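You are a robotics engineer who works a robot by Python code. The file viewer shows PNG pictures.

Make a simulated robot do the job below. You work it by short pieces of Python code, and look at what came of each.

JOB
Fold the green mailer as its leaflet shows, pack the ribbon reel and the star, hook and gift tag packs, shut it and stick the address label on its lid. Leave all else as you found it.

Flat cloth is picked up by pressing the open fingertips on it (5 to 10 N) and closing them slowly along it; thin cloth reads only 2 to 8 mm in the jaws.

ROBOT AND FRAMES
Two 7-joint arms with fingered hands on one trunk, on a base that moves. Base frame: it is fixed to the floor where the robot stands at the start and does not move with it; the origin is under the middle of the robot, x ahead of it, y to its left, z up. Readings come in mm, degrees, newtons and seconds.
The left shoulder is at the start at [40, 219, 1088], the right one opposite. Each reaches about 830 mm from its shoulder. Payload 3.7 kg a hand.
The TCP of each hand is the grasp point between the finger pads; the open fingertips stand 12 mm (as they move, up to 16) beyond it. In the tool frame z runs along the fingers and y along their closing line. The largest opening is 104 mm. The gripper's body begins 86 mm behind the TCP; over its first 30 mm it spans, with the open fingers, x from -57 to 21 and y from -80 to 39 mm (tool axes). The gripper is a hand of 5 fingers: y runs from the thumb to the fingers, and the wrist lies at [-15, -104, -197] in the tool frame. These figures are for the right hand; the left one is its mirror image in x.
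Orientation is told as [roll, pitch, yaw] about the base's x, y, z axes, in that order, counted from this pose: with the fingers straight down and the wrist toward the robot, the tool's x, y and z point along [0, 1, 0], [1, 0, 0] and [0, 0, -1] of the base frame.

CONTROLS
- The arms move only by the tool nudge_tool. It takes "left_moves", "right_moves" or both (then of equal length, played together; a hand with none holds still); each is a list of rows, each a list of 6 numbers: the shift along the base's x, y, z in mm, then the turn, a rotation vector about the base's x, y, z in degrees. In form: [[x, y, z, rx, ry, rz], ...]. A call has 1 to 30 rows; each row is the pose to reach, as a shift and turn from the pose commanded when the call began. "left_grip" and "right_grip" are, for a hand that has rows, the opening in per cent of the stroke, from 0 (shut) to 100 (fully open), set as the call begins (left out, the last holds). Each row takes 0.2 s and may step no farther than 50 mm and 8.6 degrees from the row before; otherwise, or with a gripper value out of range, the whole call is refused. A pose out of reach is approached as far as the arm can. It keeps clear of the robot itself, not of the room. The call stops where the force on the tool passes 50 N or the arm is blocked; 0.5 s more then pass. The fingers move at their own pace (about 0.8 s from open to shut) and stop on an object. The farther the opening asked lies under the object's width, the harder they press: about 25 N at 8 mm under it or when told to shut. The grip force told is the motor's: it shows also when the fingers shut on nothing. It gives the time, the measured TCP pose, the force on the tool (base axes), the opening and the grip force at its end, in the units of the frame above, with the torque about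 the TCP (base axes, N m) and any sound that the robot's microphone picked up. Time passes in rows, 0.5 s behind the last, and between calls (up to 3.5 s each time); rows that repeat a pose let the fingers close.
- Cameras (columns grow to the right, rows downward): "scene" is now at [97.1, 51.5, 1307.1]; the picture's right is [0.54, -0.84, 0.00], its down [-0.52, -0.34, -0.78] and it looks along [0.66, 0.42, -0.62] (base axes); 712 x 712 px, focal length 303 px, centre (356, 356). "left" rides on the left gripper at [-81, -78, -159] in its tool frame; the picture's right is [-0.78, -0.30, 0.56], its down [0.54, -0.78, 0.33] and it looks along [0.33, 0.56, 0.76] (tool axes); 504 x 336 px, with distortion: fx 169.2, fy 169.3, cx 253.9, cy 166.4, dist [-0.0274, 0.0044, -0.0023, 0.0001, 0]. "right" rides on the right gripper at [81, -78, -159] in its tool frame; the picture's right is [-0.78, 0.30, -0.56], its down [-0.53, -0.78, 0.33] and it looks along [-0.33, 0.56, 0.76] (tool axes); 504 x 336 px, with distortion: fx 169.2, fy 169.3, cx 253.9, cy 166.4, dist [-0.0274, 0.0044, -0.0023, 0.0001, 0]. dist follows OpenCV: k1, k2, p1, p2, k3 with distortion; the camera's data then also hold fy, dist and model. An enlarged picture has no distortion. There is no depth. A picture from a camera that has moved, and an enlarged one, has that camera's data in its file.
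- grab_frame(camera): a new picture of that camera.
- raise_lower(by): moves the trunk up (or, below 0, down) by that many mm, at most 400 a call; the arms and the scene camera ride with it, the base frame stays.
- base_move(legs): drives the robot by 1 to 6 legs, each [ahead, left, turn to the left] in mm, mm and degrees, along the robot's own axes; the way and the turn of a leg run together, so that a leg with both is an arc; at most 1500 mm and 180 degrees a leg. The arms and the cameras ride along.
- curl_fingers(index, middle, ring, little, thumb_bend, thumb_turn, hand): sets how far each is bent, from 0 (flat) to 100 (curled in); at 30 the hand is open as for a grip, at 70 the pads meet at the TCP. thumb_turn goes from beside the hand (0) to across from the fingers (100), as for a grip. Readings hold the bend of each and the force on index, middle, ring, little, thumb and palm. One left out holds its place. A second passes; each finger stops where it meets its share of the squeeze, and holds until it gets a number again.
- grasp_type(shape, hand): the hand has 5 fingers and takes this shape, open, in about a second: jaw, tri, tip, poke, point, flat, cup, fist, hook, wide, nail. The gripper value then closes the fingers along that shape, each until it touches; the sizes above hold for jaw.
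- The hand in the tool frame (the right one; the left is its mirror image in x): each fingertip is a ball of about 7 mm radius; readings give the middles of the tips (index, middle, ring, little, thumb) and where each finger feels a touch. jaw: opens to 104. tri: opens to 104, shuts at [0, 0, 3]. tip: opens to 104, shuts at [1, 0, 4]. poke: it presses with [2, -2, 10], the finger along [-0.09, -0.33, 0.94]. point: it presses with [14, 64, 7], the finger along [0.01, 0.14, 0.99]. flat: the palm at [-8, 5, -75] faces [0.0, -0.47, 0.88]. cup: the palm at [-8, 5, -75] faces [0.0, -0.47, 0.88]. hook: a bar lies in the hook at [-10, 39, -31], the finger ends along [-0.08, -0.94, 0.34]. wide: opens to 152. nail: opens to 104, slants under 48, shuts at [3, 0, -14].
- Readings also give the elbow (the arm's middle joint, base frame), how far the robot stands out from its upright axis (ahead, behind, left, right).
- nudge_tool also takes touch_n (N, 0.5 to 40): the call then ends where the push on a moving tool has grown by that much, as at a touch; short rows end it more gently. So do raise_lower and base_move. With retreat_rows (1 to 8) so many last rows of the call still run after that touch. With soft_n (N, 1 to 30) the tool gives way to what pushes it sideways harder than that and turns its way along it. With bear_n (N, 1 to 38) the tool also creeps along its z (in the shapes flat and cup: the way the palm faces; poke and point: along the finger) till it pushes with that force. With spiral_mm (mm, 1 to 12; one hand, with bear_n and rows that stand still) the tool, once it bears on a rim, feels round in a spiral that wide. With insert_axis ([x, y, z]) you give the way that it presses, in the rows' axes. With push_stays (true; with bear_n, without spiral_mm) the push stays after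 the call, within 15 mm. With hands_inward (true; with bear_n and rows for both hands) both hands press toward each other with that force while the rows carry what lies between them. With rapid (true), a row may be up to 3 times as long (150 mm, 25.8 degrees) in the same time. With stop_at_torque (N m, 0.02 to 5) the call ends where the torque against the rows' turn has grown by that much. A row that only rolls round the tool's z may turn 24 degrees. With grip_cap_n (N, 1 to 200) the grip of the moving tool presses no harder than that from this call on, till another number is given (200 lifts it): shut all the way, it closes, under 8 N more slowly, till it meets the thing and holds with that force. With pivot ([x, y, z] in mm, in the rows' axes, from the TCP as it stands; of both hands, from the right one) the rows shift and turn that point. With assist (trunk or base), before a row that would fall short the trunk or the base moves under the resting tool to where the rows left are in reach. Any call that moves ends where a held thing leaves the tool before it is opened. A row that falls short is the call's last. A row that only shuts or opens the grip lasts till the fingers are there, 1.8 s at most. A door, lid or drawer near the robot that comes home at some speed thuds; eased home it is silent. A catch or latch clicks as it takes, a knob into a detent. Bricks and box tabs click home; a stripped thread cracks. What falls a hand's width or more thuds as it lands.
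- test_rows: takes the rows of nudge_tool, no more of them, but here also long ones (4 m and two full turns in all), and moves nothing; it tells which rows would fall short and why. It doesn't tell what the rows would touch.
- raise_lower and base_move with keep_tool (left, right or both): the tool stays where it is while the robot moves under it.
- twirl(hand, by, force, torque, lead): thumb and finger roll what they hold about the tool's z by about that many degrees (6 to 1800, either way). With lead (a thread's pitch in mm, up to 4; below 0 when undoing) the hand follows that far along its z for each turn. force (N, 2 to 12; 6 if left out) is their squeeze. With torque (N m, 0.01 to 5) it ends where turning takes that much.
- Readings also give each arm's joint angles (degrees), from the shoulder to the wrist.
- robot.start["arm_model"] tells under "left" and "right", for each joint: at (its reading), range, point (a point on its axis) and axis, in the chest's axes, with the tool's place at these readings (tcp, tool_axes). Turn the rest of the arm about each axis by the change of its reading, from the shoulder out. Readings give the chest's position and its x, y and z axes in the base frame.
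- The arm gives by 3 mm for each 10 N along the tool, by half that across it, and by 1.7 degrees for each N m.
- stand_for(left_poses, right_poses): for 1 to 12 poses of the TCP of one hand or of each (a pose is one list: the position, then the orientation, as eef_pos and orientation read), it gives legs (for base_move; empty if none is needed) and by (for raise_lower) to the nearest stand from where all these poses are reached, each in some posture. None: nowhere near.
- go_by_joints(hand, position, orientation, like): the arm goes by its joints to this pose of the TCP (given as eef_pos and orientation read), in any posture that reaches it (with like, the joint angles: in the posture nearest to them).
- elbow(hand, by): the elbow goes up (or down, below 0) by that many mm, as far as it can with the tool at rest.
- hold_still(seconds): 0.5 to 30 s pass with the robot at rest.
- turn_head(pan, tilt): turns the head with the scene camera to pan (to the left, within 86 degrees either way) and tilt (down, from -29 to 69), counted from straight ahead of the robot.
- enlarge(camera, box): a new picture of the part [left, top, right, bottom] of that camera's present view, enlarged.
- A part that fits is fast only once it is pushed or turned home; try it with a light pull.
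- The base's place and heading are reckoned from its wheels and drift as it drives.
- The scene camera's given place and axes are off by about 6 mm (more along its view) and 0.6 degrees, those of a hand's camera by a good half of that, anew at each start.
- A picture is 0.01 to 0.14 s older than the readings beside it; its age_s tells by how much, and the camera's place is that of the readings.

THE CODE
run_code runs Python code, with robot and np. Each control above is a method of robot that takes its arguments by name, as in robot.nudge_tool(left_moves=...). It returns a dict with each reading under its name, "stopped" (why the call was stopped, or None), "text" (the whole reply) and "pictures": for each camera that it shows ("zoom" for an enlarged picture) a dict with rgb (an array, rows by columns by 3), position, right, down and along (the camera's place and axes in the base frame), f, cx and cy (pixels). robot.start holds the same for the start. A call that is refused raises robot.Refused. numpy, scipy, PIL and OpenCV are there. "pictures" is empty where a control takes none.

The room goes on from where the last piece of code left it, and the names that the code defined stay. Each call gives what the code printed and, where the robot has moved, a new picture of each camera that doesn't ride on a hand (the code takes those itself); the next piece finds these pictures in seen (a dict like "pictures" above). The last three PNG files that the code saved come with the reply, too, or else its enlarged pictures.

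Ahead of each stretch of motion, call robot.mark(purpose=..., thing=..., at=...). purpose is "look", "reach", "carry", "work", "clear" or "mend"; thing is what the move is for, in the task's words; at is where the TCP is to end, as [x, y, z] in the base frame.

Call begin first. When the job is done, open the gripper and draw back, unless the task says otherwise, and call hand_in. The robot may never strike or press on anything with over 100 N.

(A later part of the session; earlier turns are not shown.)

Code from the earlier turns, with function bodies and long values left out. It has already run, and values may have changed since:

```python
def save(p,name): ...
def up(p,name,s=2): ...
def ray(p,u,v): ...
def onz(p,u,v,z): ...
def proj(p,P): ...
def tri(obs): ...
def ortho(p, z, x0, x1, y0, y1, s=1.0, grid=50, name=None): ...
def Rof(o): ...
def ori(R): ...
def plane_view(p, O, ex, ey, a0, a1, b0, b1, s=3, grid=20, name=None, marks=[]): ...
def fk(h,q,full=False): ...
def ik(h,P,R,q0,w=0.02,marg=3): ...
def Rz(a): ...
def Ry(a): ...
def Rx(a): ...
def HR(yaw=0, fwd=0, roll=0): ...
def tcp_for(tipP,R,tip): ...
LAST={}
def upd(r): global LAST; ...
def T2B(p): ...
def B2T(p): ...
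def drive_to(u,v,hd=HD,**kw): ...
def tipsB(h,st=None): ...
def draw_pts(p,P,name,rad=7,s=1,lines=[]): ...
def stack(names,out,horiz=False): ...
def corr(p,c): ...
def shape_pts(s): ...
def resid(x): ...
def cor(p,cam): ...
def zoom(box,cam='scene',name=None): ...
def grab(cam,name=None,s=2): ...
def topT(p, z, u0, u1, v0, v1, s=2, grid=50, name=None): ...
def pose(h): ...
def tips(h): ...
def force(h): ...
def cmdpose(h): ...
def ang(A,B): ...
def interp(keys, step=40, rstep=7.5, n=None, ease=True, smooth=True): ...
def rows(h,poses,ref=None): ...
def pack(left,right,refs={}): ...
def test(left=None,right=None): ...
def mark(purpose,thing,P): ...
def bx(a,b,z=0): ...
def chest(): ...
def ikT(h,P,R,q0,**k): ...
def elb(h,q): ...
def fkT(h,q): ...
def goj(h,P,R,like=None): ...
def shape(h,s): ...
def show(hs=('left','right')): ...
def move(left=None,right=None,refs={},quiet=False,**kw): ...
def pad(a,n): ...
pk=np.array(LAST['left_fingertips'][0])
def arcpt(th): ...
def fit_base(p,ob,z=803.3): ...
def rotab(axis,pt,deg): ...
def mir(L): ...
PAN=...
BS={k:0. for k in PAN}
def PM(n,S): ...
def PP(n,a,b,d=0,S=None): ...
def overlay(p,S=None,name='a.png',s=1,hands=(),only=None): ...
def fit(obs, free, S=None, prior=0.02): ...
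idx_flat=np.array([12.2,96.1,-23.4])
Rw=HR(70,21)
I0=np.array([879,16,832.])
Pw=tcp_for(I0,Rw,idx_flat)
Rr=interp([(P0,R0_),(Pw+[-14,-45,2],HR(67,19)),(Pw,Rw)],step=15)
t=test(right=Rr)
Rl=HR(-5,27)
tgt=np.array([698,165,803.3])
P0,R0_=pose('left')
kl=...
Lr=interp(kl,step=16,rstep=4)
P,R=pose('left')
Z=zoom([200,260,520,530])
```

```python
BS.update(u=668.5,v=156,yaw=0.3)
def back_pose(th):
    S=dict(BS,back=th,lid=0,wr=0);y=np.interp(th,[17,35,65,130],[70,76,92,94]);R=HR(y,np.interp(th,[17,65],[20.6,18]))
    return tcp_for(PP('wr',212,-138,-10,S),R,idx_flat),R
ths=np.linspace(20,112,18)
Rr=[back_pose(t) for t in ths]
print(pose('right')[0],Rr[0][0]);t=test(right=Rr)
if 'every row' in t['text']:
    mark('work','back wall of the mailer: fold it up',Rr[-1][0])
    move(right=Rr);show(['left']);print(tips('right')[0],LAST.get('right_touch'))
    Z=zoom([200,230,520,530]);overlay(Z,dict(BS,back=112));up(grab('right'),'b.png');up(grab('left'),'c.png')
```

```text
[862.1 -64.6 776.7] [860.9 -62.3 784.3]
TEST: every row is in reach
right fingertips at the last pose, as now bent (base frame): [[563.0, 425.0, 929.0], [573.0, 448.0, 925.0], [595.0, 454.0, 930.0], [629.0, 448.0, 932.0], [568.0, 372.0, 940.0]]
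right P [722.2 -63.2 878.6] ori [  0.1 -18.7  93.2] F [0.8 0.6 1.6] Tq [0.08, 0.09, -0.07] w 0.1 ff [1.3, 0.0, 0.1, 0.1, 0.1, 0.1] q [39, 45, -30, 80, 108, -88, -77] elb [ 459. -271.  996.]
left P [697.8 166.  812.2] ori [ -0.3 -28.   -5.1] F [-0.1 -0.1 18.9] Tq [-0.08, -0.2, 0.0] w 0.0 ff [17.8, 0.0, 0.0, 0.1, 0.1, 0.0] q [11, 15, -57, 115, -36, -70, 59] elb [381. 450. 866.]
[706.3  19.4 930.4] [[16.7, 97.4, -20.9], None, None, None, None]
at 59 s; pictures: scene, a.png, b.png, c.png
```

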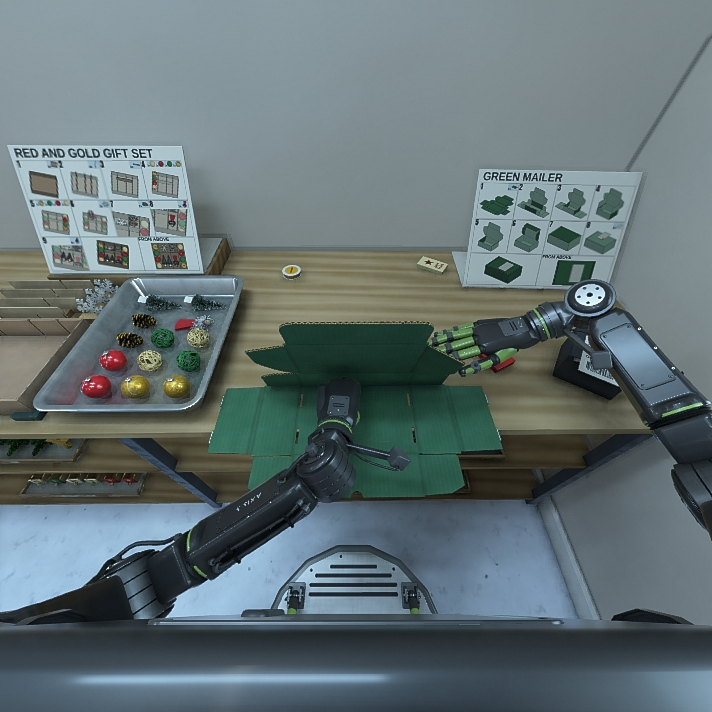

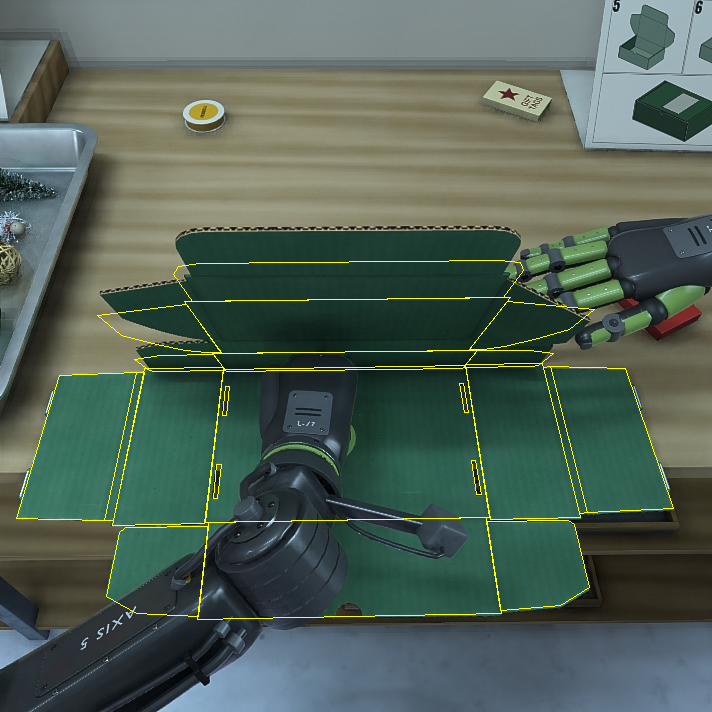

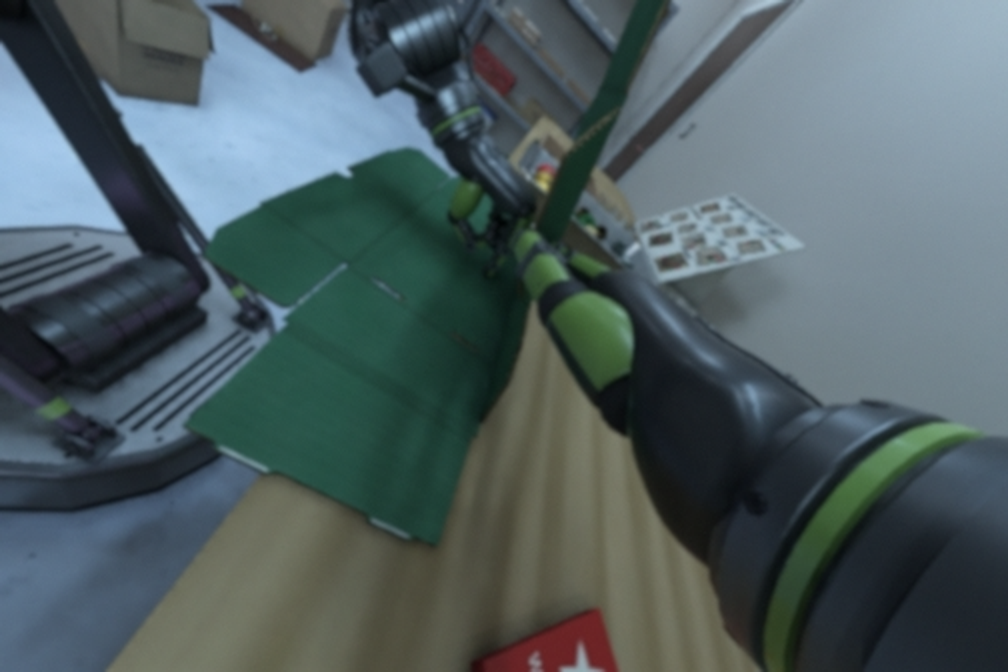

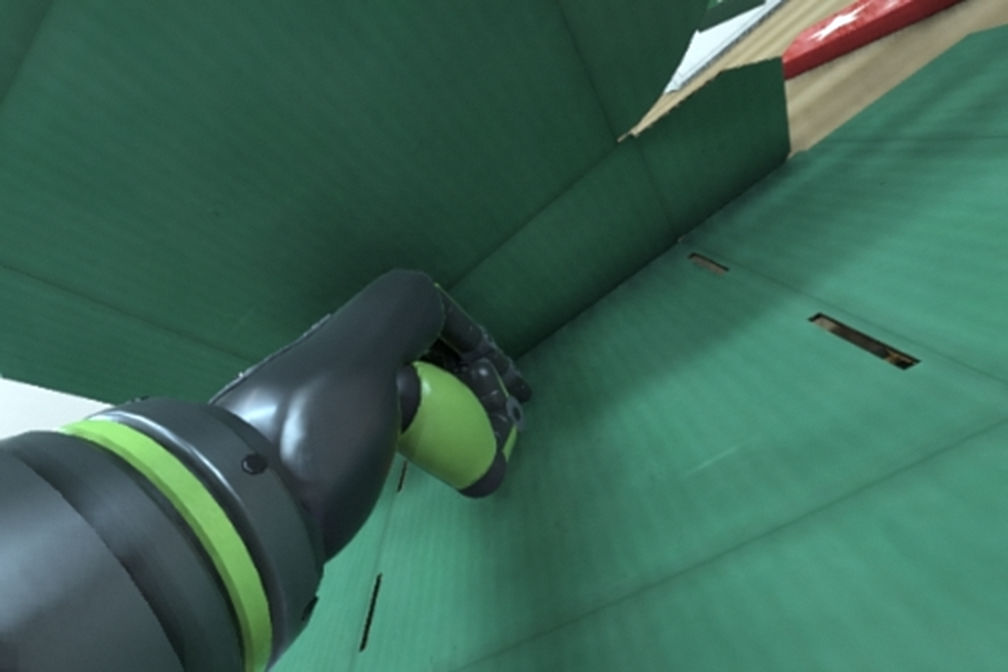

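```python
Lc=grab('left')
ob=[(Z,'bl',136,191,(137,348)),(Z,'wl',275,177.5,(101,294)),(Z,'tuck',376,86,(190,231)),(Z,'tuck',376,-86,(505,231)),(Z,'wr',275,-177.5,(589,321)),(Lc,'back',154,-109.5,(310,69.5)),(Lc,'br',136,-191,(390.5,29)),(Lc,'base',41,-114,(354,131.5)),(Lc,'base',-41,-114,(432,170.5))]
S=fit(ob,['back','lid','tuck','wr'],dict(BS,back=105))
mark('clear','back wall of the mailer: let it spring back',back_pose(80)[0])
move(right=[back_pose(t) for t in (108,102,95,88,82,78)])
Z=zoom([200,200,520,500]);overlay(Z,dict(BS,back=85));Rc=grab('right');overlay(Rc,dict(BS,back=85),'b.png',s=2);Lc=grab('left');overlay(Lc,dict(BS,back=85),'c.png',s=2)
```

```text
{'back': 103.6, 'lid': 6.1, 'tuck': 0.9, 'wr': 21.1} res [-1.3  2.  -0.7  0.3 11.1  2.  -8.1 -0.7 -0.2 -0.1 -1.9  3.9 -1.3 -0.4 -2.1 -0.3 -5.3 -2.3]
right P [798.9 -66.2 879. ] ori [  0.  -17.5  92.4] F [0.6 0.2 0.2] Tq [-0.02, 0.0, -0.06] w 96.1 ff [0.6, 0.1, 0.0, 0.1, 0.0, 0.0] q [54, 34, -34, 55, 102, -93, -85] elb [ 527. -224. 1021.]
at 62 s; pictures: scene, a.png, b.png, c.png
```

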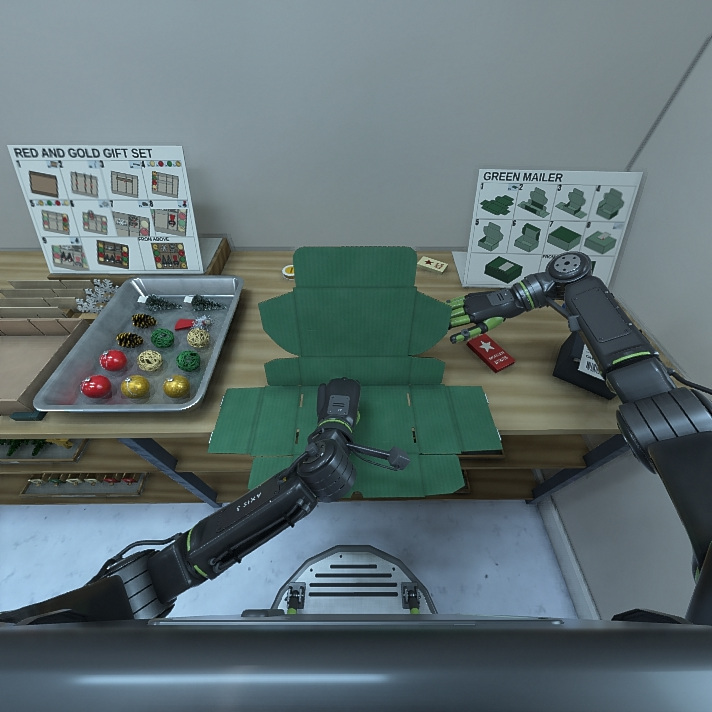

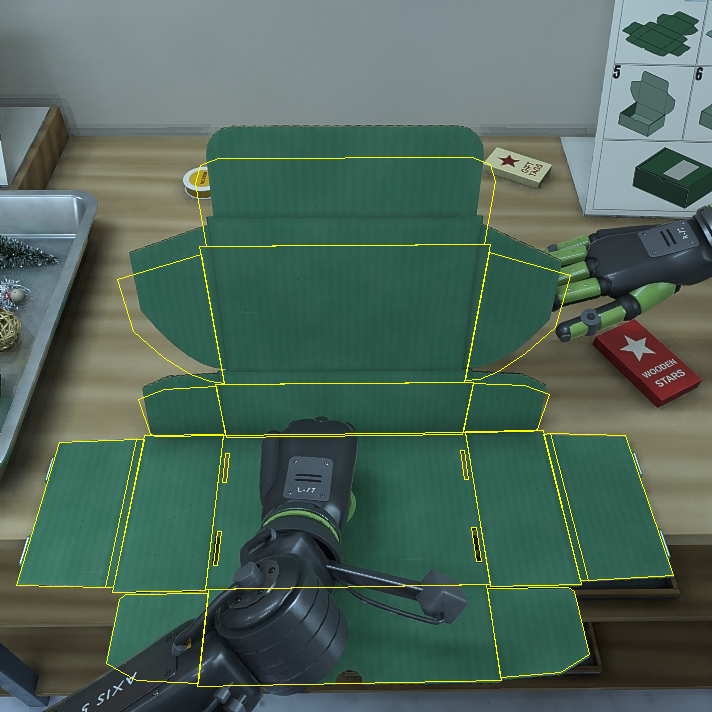

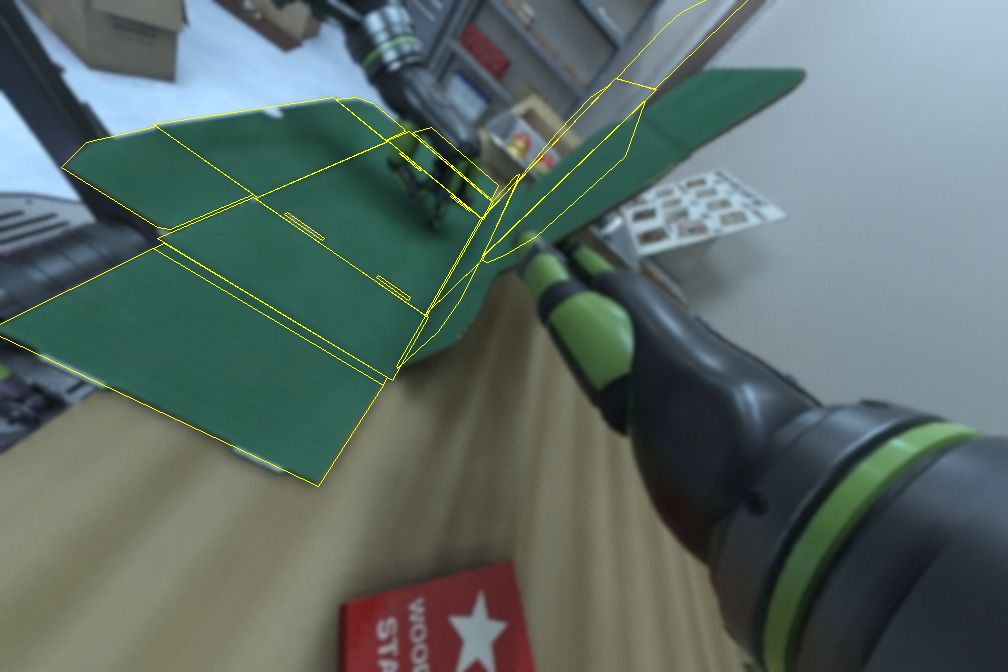

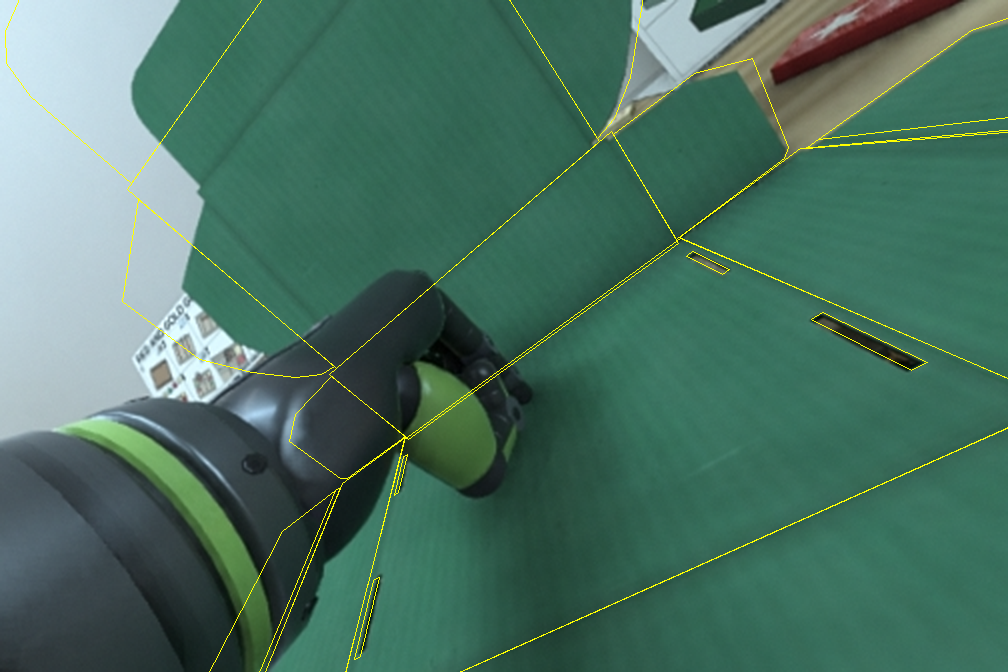

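```python
ob=[(Z,'bl',136,191,(144,387)),(Z,'wl',275,177.5,(130,252)),(Z,'lid',305,109.5,(203,217)),(Z,'lid',305,-109.5,(483,215)),(Z,'wr',275,-177.5,(558,256)),(Lc,'back',154,-109.5,(298,69)),(Lc,'br',136,-191,(368.5,35.5)),(Lc,'lid',305,109.5,(99,95)),(Z,'back',154,109.5,(224,371)),(Z,'back',154,-109.5,(465,369))]
S=fit(ob,['back','lid','wr'],dict(BS,back=75))
Rl=HR(-40,20);tgt=PP('base',20,226)
P0,R0_=pose('left')
kl=[(P0,R0_),(P0+[-5,8,24],R0_),(tcp_for(tgt+[-10,-70,42],Rl,pk),HR(-28,23)),(tcp_for(tgt+[0,0,10],Rl,pk),Rl)]
Lr=interp(kl,step=35);t=test(left=Lr,right=[back_pose(t) for t in np.linspace(85,150,len(Lr))])
if 'every row' in t['text']:
    mark('reach','left flap of the mailer: hold it down',tgt)
    move(left=Lr)
    P,R=pose('left');move(left=[(P-[0,0,3],R)]*5,refs={'left':(P,R)},bear_n=10,push_stays=True);print(tips('left')[0])
    Z=zoom([160,200,520,500]);overlay(Z,dict(BS,back=S['back']))
```

```text
{'back': 71.4, 'lid': 3.1, 'wr': 9.4} res [-1.9  2.2 -0.3  1.1  5.1  1.1 -2.7  1.2  1.7 -0.4 -1.7  4.9 -0.4 -0.8  0.4  1.5  3.1  1.  -3.1  0.5]
TEST: every row is in reach
left fingertips at the last pose, as now bent (base frame): [[334.0, 711.0, 806.0], [315.0, 723.0, 852.0], [310.0, 739.0, 858.0], [308.0, 752.0, 865.0], [316.0, 708.0, 847.0]]
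right fingertips at the last pose, as now bent (base frame): [[505.0, 382.0, 876.0], [516.0, 406.0, 871.0], [538.0, 412.0, 876.0], [571.0, 407.0, 878.0], [512.0, 330.0, 886.0]]
left P [685.7 386.2 812.2] ori [  0.4 -18.9 -40. ] F [ 1.2 -0.2  2. ] Tq [-0.01, 0.01, 0.01] w 0.0 ff [2.0, 0.0, 0.1, 0.0, 0.1, 0.0] q [27, 74, -61, 118, 38, -14, 24] elb [ 366.  684. 1080.]
left P [687.7 385.9 812.9] ori [  0.3 -19.4 -40. ] F [ 0.7 -0.2  8.4] Tq [-0.1, -0.04, -0.04] w 0.0 ff [9.1, 0.1, 0.1, 0.1, 0.0, 0.0] q [27, 74, -61, 118, 38, -14, 24] elb [ 369.  684. 1077.]
[687.4 382.4 810.6]
at 65 s; pictures: scene, a.png
```

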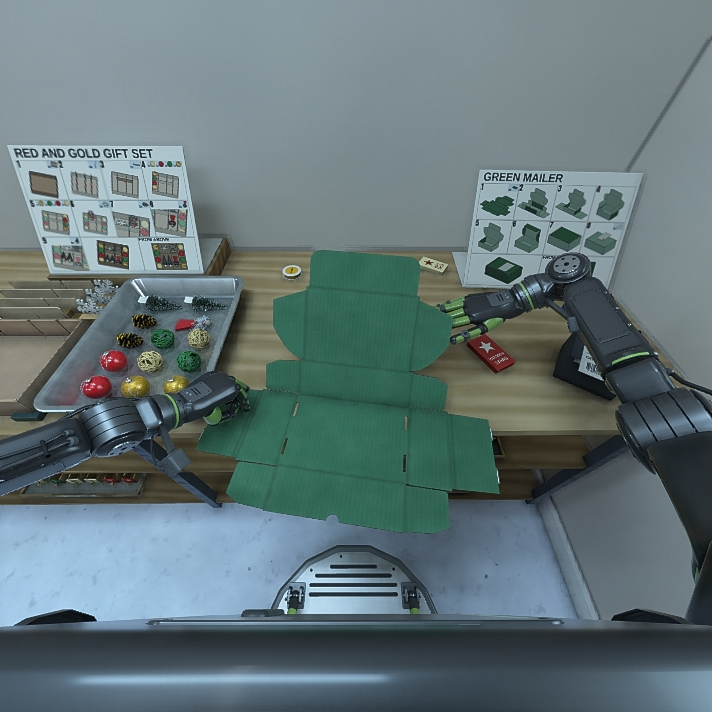

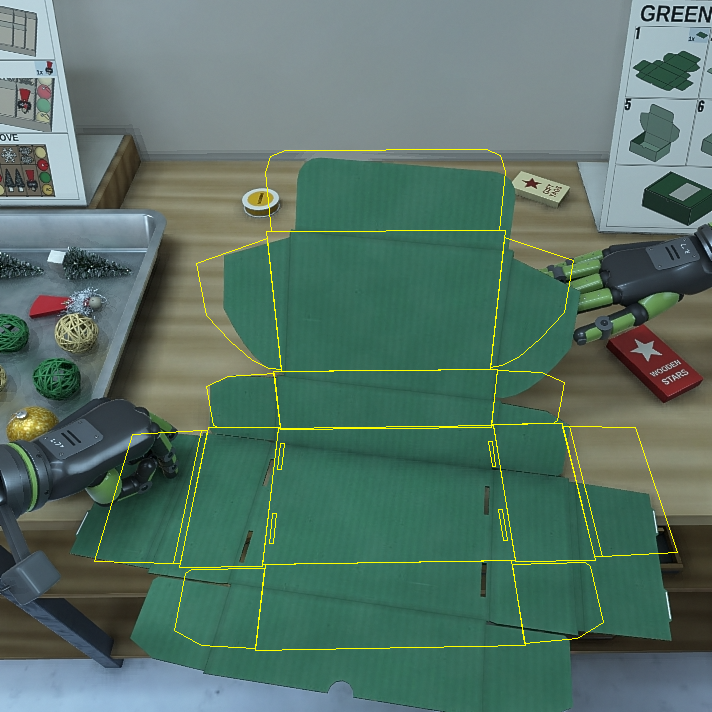

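```python
Z=zoom([170,230,530,560],name='a.png');Rc=grab('right','b.png');Lc=grab('left','c.png');show();print(LAST.get('left_touch'))
```

```text
left P [687.7 385.9 812.9] ori [  0.3 -19.4 -40. ] F [ 0.7 -0.2  8.4] Tq [-0.1, -0.04, -0.04] w 0.0 ff [9.1, 0.1, 0.1, 0.1, 0.0, 0.0] q [27, 74, -61, 118, 38, -14, 24] elb [ 369.  684. 1077.]
right P [799.2 -65.6 877.6] ori [ -0.  -17.5  92.5] F [ 0.4  0.4 -1. ] Tq [-0.0, 0.01, -0.02] w 0.0 ff [0.2, 0.0, 0.0, 0.0, 0.3, 0.0] q [53, 34, -35, 54, 102, -93, -85] elb [ 528. -225. 1021.]
[[-4.8, 2.4, 10.3], None, None, None, None]
at 65 s; pictures: a.png, b.png, c.png
```

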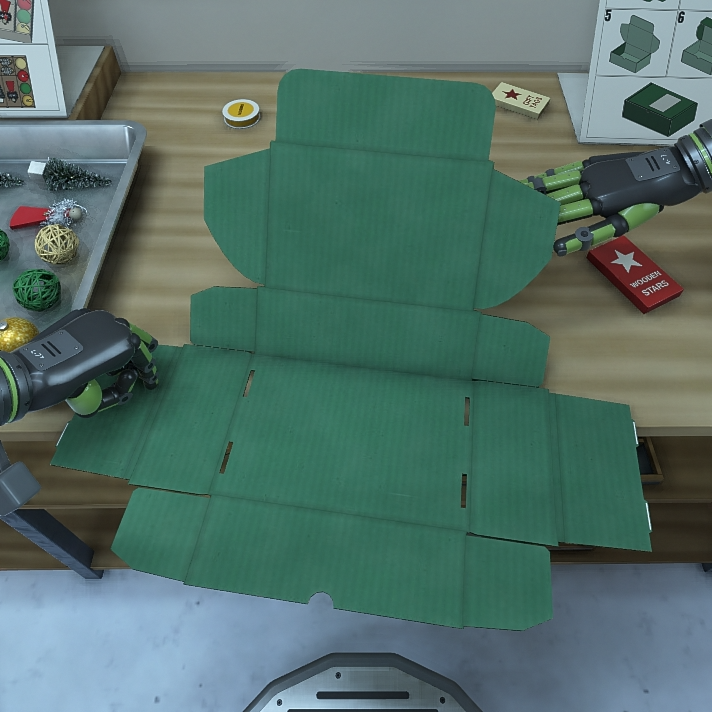

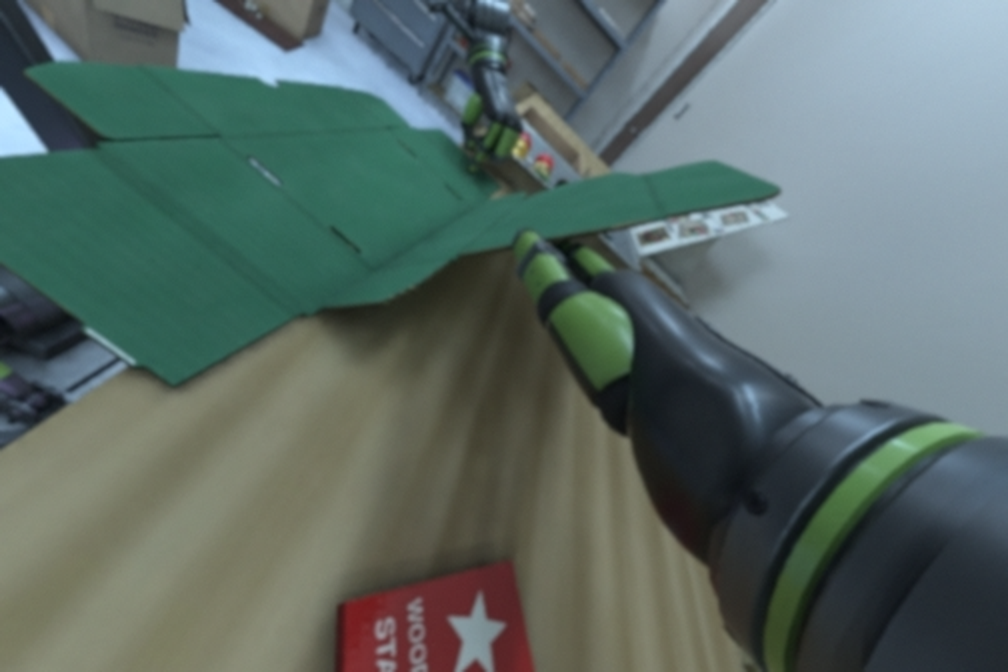

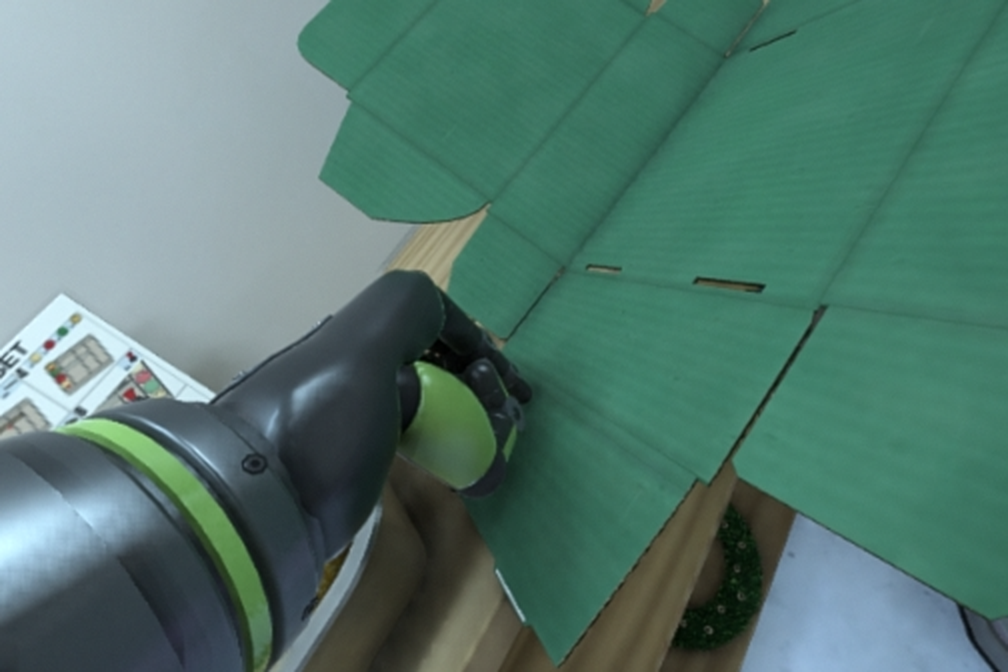

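```python
ob=[(Z,'base',41,114,(249,384)),(Z,'base',-41,114,(227,457)),(Z,'base',41,-114,(467,411)),(Z,'base',-41,-114,(464,490)),(Z,'il',-72,279.5,(51,464)),(Z,'ir',-72,-279.5,(651,550)),(Z,'ir',72,-279.5,(630,405)),
(Z,'wl',275,177.5,(205,166)),(Z,'lid',305,109.5,(270,142)),(Z,'lid',305,-109.5,(493,162)),(Z,'wr',275,-177.5,(560,202)),(Z,'bl',136,191,(191,296)),(Z,'br',136,-191,(549,336)),
(Lc,'base',41,114,(302,134.5)),(Lc,'base',-41,114,(364.5,142.5)),(Lc,'wl',275,177.5,(159.5,88.5)),(Lc,'lid',305,109.5,(173.5,47.5)),(Lc,'back',154,109.5,(245,101)),(Rc,'ir',72,-279.5,(87,192.5)),(Rc,'base',41,-114,(173,119.5))]
S=fit(ob,['u','v','z','yaw','tilt','roll','back','lid','wr','wl'],dict(BS,back=60,u=640,v=170,yaw=-7))
overlay(Z,S)
print(np.linalg.inv(PM('base',S))@np.r_[tips('left')[0],1]);print(np.linalg.inv(PM('wr',S))@np.c_[tips('right'),np.ones(5)].T)
def com(S):
    tot=0;m=np.zeros(3)
    for n,v in PAN.items():
        P=np.array(v[3],float);x,y=P.T;cr=x*np.roll(y,-1)-np.roll(x,-1)*y;A=cr.sum()/2;c=np.array([((x+np.roll(x,-1))*cr).sum(),((y+np.roll(y,-1))*cr).sum()])/6/A
        m+=abs(A)*PP(n,c[0],c[1],0,S);tot+=abs(A)
    return m/tot,tot
print(com(S),com(dict(S,back=90)),com(dict(S,back=140)))
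```

```text
{'u': 631.8, 'v': 174.5, 'z': 803.7, 'yaw': -8.8, 'tilt': 0.7, 'roll': -0.4, 'back': 51.2, 'lid': 2.9, 'wr': 12.0, 'wl': -1.5} res [ 0.2 -0.9  0.   0.5 -0.5 -0.4 -0.8  0.1 -0.   1.3 -0.1  1.1 -0.7 -1.4 -0.1  0.7  0.4  0.6 -0.8  0.4 -0.2 -0.1 -0.  -0.6  1.1  0.3 -1.4 -1.1 -1.3
 -1.  -0.7  0.9 -0.9  0.1  0.8  0.1 -1.2  0.9 -0.7  0.3]
[ 23.1 213.9   8.2   1. ]
[[ 235.9  244.7  260.2  277.   232. ]
 [-131.  -113.  -114.5 -130.2 -184.8]
 [  -9.   -25.4  -41.4  -66.2    1.3]
 [   1.     1.     1.     1.     1. ]]
(array([684.7, 166.6, 851.7]), np.float64(203756.5)) (array([647.1, 172.6, 862.9]), np.float64(203756.5)) (array([603.1, 179.2, 839.2]), np.float64(203756.5))
at 65 s; pictures: a.png
```

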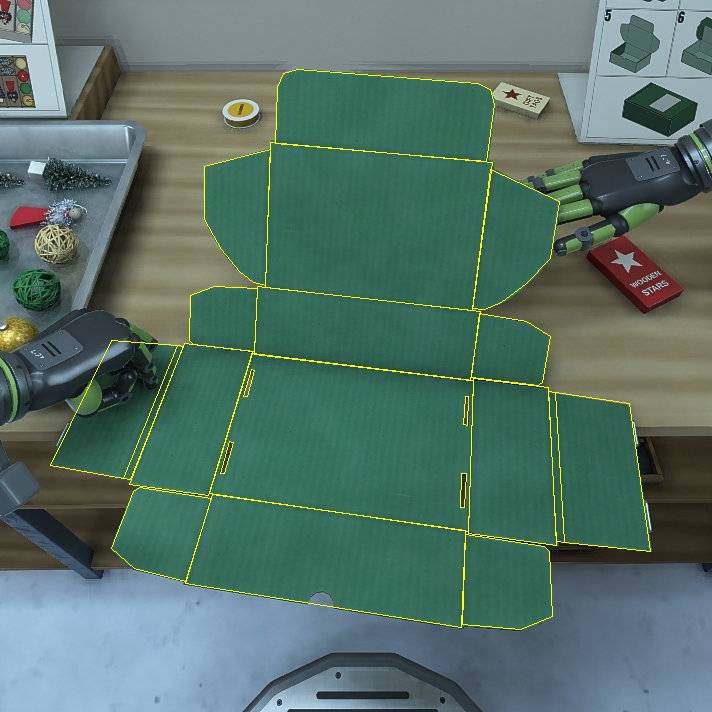

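```python
BS=dict(S,tilt=0,roll=0,z=803.3)
GOAL=dict(BS,u=690,v=155,yaw=0)
def back_pose(th,B=None,a=212,b=-138):
    S=dict(B or BS,back=th,lid=0,wr=0);y=np.interp(th,[17,35,65,130,170],[70,74,92,94,90]);R=HR(y,np.interp(th,[17,65,120,170],[20.6,18,18,10]))
    return tcp_for(PP('wr',a,b,-10,S),R,idx_flat),R
Rr=interp([pose('right'),(pose('right')[0]+[30,-6,-22],HR(84,19)),back_pose(30,GOAL)],step=20)
NT=PP('front',-154,0);print(NT)
Rl=HR(-65,15);pk=np.array([-1.6,0.1,2.8])
P0,R0_=pose('left')
kl=[(P0,R0_),(P0+[-8,-5,26],R0_),(tcp_for(NT+[20,70,40],Rl,pk),HR(-58,16)),(tcp_for(NT+[-14,4,22],Rl,pk),Rl)]
Lr=interp(kl,step=35)
t=test(left=Lr+[(tcp_for(NT+[-14,4,-8],Rl,pk),Rl)],right=Rr)
if 'every row' in t['text']:
    mark('mend','mailer blank: take the fingers off the springy wall',Rr[-1][0])
    move(right=Rr)
    mark('mend','mailer blank: finger to the notch of the front wall',NT)
    move(left=Lr);print(tips('left')[0])
    Z=zoom([170,230,530,560]);overlay(Z,BS,hands=['left']);Lc=grab('left');overlay(Lc,BS,'b.png',s=2,hands=['left'])
```

```text
[479.6 198.1 803.3]
TEST: left hand would fall short: row 8, 9, 10, 11, 12 (row 8: joint 4 at its end (1 is at the shoulder); short by 33.0 mm and 3.0 degrees; another posture of the arm reaches the last pose; with assist the robot looks for a place from which the rows are in reach)
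left fingertips at the last pose, as now bent (base frame): [[261.0, 432.0, 791.0], [251.0, 451.0, 838.0], [254.0, 468.0, 845.0], [258.0, 479.0, 852.0], [246.0, 436.0, 833.0]]
right fingertips at the last pose, as now bent (base frame): [[712.0, 530.0, 863.0], [730.0, 546.0, 859.0], [753.0, 545.0, 863.0], [782.0, 527.0, 864.0], [699.0, 477.
at 65 s; pictures: scene
```

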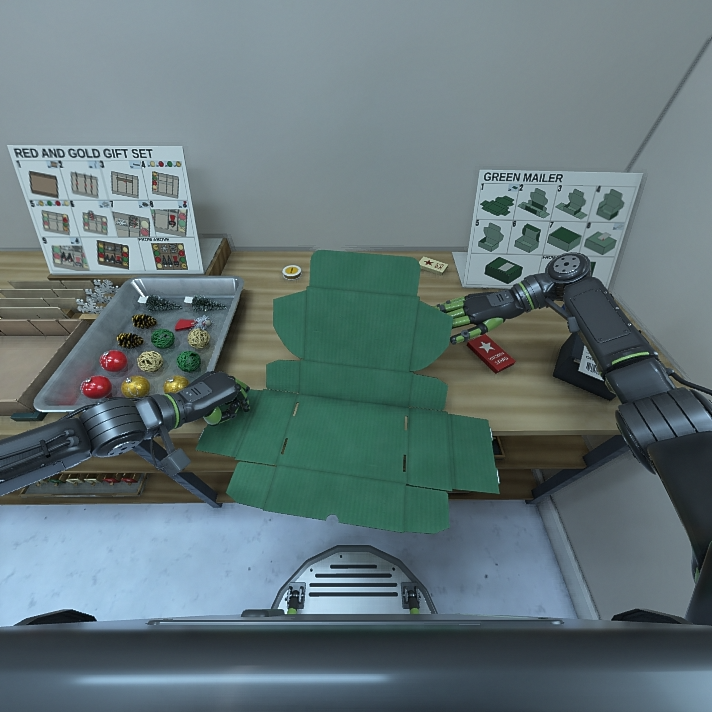

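```python
for y,f in [(-80,22),(-90,22),(-100,22)]:
    Rl=HR(y,f)
    kl=[(P0,R0_),(P0+[-8,-5,26],HR(-45,20)),(tcp_for(NT+[40,60,40],Rl,pk),HR(y+8,f)),(tcp_for(NT+[-12,3,22],Rl,pk),Rl)]
    Lr=interp(kl,step=35)
    t=test(left=Lr+[(tcp_for(NT+[-12,3,-3],Rl,pk),Rl),(tcp_for([545,155,801],Rl,pk),Rl)])
```

```text
TEST: every row is in reach
left fingertips at the last pose, as now bent (base frame): [[352.0, 440.0, 797.0], [344.0, 464.0, 841.0], [350.0, 480.0, 847.0], [357.0, 491.0, 854.0], [335.0, 451.0, 836.0]]
TEST: every row is in reach
left fingertips at the last pose, as now bent (base frame): [[352.0, 440.0, 797.0], [348.0, 465.0, 841.0], [357.0, 480.0, 847.0], [365.0, 489.0, 854.0], [337.0, 454.0, 836.0]]
TEST: every row is in reach
left fingertips at the last pose, as now bent (base frame): [[352.0, 440.0, 797.0], [352.0, 466.0, 841.0], [364.0, 479.0, 847.0], [373.0, 486.0, 854.0], [340.0, 456.0, 836.0]]
at 65 s; pictures: scene
```

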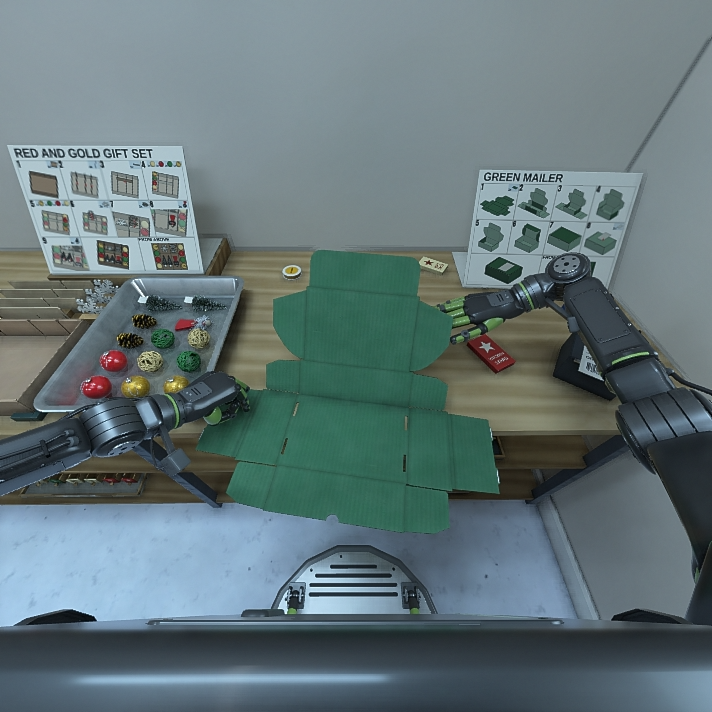

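```python
Rl=HR(-80,21)
kl=[(P0,R0_),(P0+[-8,-5,26],HR(-45,20)),(tcp_for(NT+[40,60,40],Rl,pk),HR(-72,21)),(tcp_for(NT+[-14,3,22],Rl,pk),Rl),(tcp_for(NT+[-16,3,-3],Rl,pk),Rl)]
Lr=interp(kl,step=35)
mark('mend','mailer blank: take the fingers off the springy wall',Rr[-1][0])
move(right=Rr)
mark('mend','mailer blank: finger to the notch of the front wall',NT)
move(left=Lr);print(tips('left')[0])
Z=zoom([170,230,530,560]);overlay(Z,BS,hands=['left']);Lc=grab('left');overlay(Lc,BS,'b.png',s=2,hands=['left'])
```

```text
right P [874.2 -67.9 807.5] ori [ -0.1 -20.   73.5] F [ 0.6  0.7 -0.2] Tq [0.01, -0.01, 0.02] w 0.0 ff [0.1, 0.0, 0.1, 0.1, 0.0, 0.0] q [57, 24, -32, 27, 98, -78, -94] elb [ 558. -174. 1022.]
left P [461.4 200.2 800.9] ori [ -0.3 -20.5 -79.9] F [0.3 0.2 0.4] Tq [-0.01, 0.01, -0.01] w 0.0 ff [0.1, 0.0, 0.0, 0.1, 0.0, 0.0] q [25, 60, -82, 137, 32, -23, 0] elb [ 390.  649. 1011.]
[458.1 200.5 798.9]
at 72 s; pictures: scene, a.png, b.png
```

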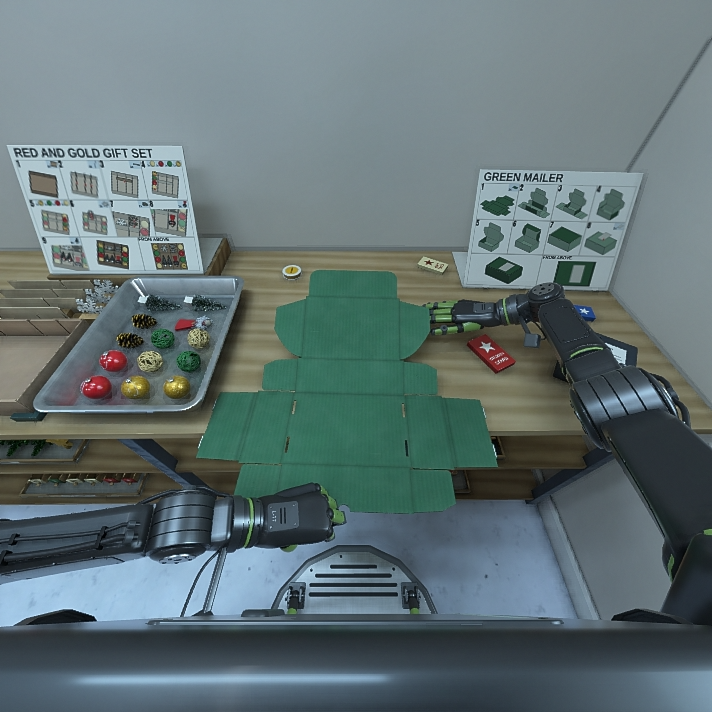

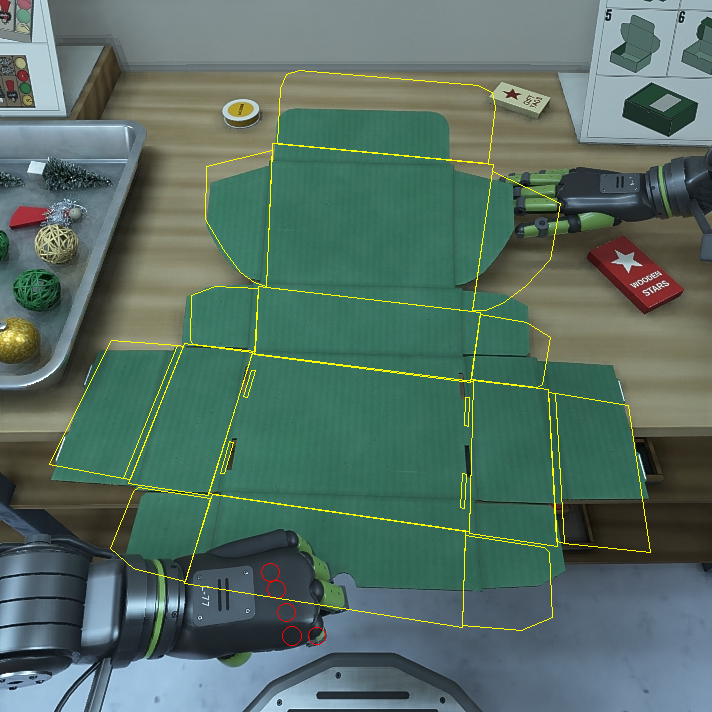

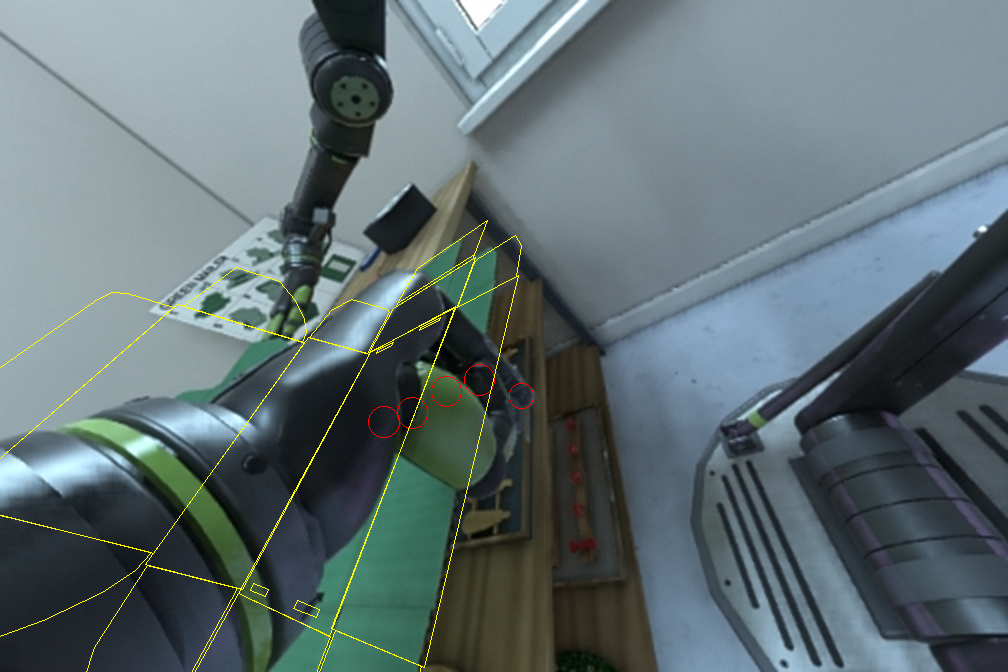

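```python
Z=zoom([170,230,530,560],name='a.png');Z2=zoom([340,260,500,400],name='b.png');Rc=grab('right','c.png');show(['right']);print(tips('right'),LAST.get('right_touch'))
ob=[(Z,'base',-41,114,(233,453)),(Z,'base',41,-114,(462,386)),(Z,'base',-41,-114,(468,460)),(Z,'il',-72,279.5,(51,479)),(Z,'ir',-72,-279.5,(646,497)),(Z,'ir',72,-279.5,(614,366)),
(Z,'wl',275,177.5,(210,184)),(Z,'lid',305,109.5,(272,161)),(Z,'lid',305,-109.5,(453,163)),(Z,'wr',275,-177.5,(512,185)),(Z,'bl',136,191,(186,298)),(Z,'br',136,-191,(527,306))]
S=fit(ob,['u','v','yaw','back','lid','wr'],dict(BS,back=30,u=640,v=170,yaw=-2))
print(np.linalg.inv(PM('wr',S))@np.c_[tips('right'),np.ones(5)].T)
```

```text
right P [874.3 -67.8 807.6] ori [ -0.1 -20.   73.5] F [ 0.8 -1.2 -0.9] Tq [0.01, 0.03, 0.01] w 0.0 ff [0.0, 0.0, 0.0, 0.0, 0.0, 0.0] q [57, 24, -32, 27, 98, -78, -94] elb [ 558. -174. 1022.]
[[885.9  14.8 864. ]
 [911.8  16.8 859.4]
 [928.5   2.5 862.9]
 [943.5 -27.6 864. ]
 [846.8 -20.4 871. ]] [None, None, None, None, [37.5, 62.2, -44.1]]
{'u': 649.1, 'v': 173.1, 'yaw': -2.4, 'back': 23.6, 'lid': 1.9, 'wr': 12.7} res [-0.6  0.2 -0.7 -0.6 -0.6  0.4  0.7  0.4  2.   0.9 -1.8 -1.5  0.9 -0.9 -2.4 -0.4  0.4  2.   0.6 -0.   1.  -1.1  0.3  0.2]
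[[ 254.1  275.3  292.4  307.7  223.1]
 [-144.3 -138.  -150.3 -177.7 -185.2]
 [ -22.3  -36.4  -43.6  -56.    -8.4]
 [   1.     1.     1.     1.     1. ]]
at 72 s; pictures: a.png, b.png, c.png
```

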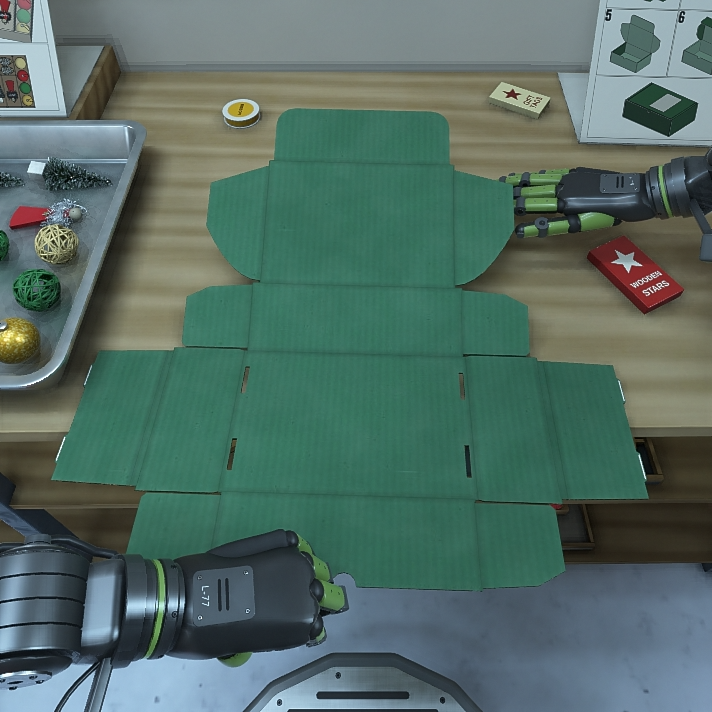

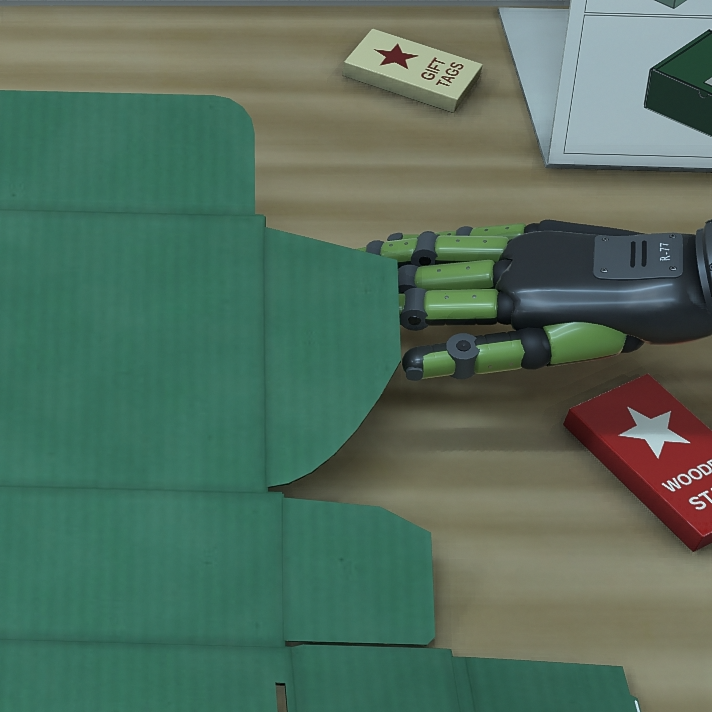

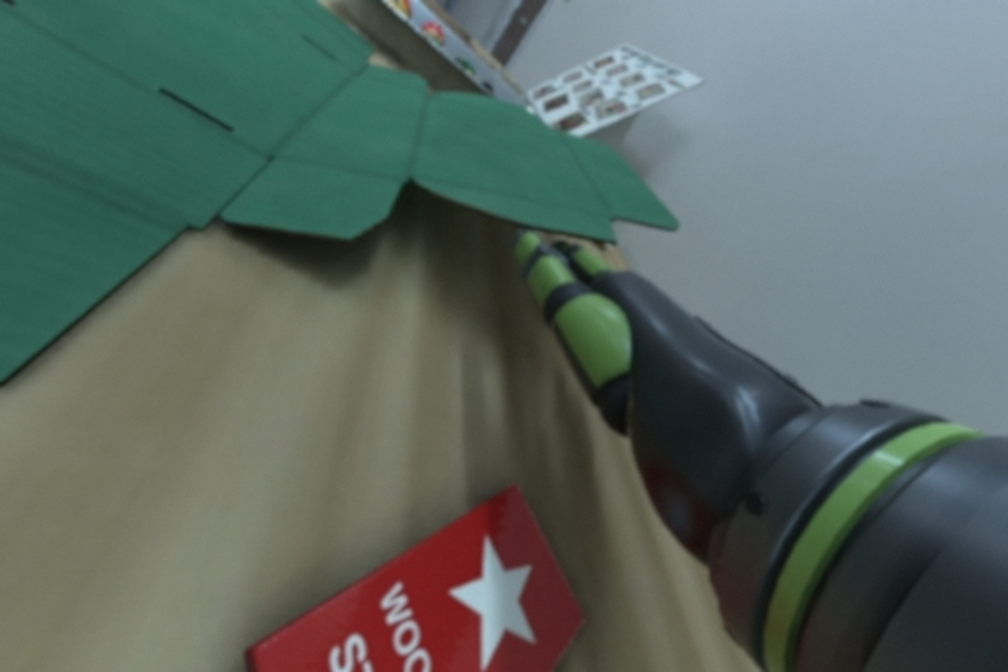

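```python
BS=S
GOAL=dict(BS,u=690,v=160,yaw=0)
pk=np.array(LAST['left_fingertips'][0]);Rl=pose('left')[1]
NT=PP('front',-154,0);print(NT)
Rw=HR(72,20)
Rr=interp([pose('right'),(pose('right')[0]+[0,-14,-6],Rw),(tcp_for([897,8,838],Rw,idx_flat),Rw)],step=8)
kl=[pose('left'),(tcp_for([NT[0]-16,NT[1]+1,799.5],Rl,pk),Rl),(tcp_for([NT[0]+2,NT[1],799.5],Rl,pk),Rl)]
Lr=interp(kl,step=10)
n=max(len(Lr),len(Rr));Lr=pad(Lr,n);Rr=pad(Rr,n)
L2=interp([Lr[-1],(tcp_for([539.5,160,799.5],Rl,pk),Rl)],step=7)
t=test(left=Lr+L2,right=Rr)
if 'every row' in t['text']:
    mark('mend','mailer blank: push it back onto the table by its notch',L2[-1][0])
    move(left=Lr+L2,right=Rr);print(tips('left')[0])
    Z=zoom([170,230,530,560]);overlay(Z,GOAL,hands=['left'])
```

```text
[495.2 179.6 803.3]
TEST: right hand would fall short: row 5, 6, 7, 8, 9, 10, 11, 12, 13, 14, 15 (row 5: the arm is stretched; short by 5.0 mm and 0.0 degrees; the last pose is in reach with the trunk moved by -50.0 mm; with assist the robot looks for a place from which the rows are in reach)
left fingertips at the last pose, as now bent (base frame): [[345.0, 446.0, 797.0], [340.0, 468.0, 842.0], [347.0, 484.0, 848.0], [353.0, 494.0, 855.0], [331.0, 456.0, 837.0]]
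right fingertips at the last pose, as now bent (base frame): [[724.0, 531.0, 840.0], [743.0, 547.0, 835.0], [766.0, 545.0, 838.0], [796.0, 527.0, 839.0], [7
at 72 s; pictures: scene
```

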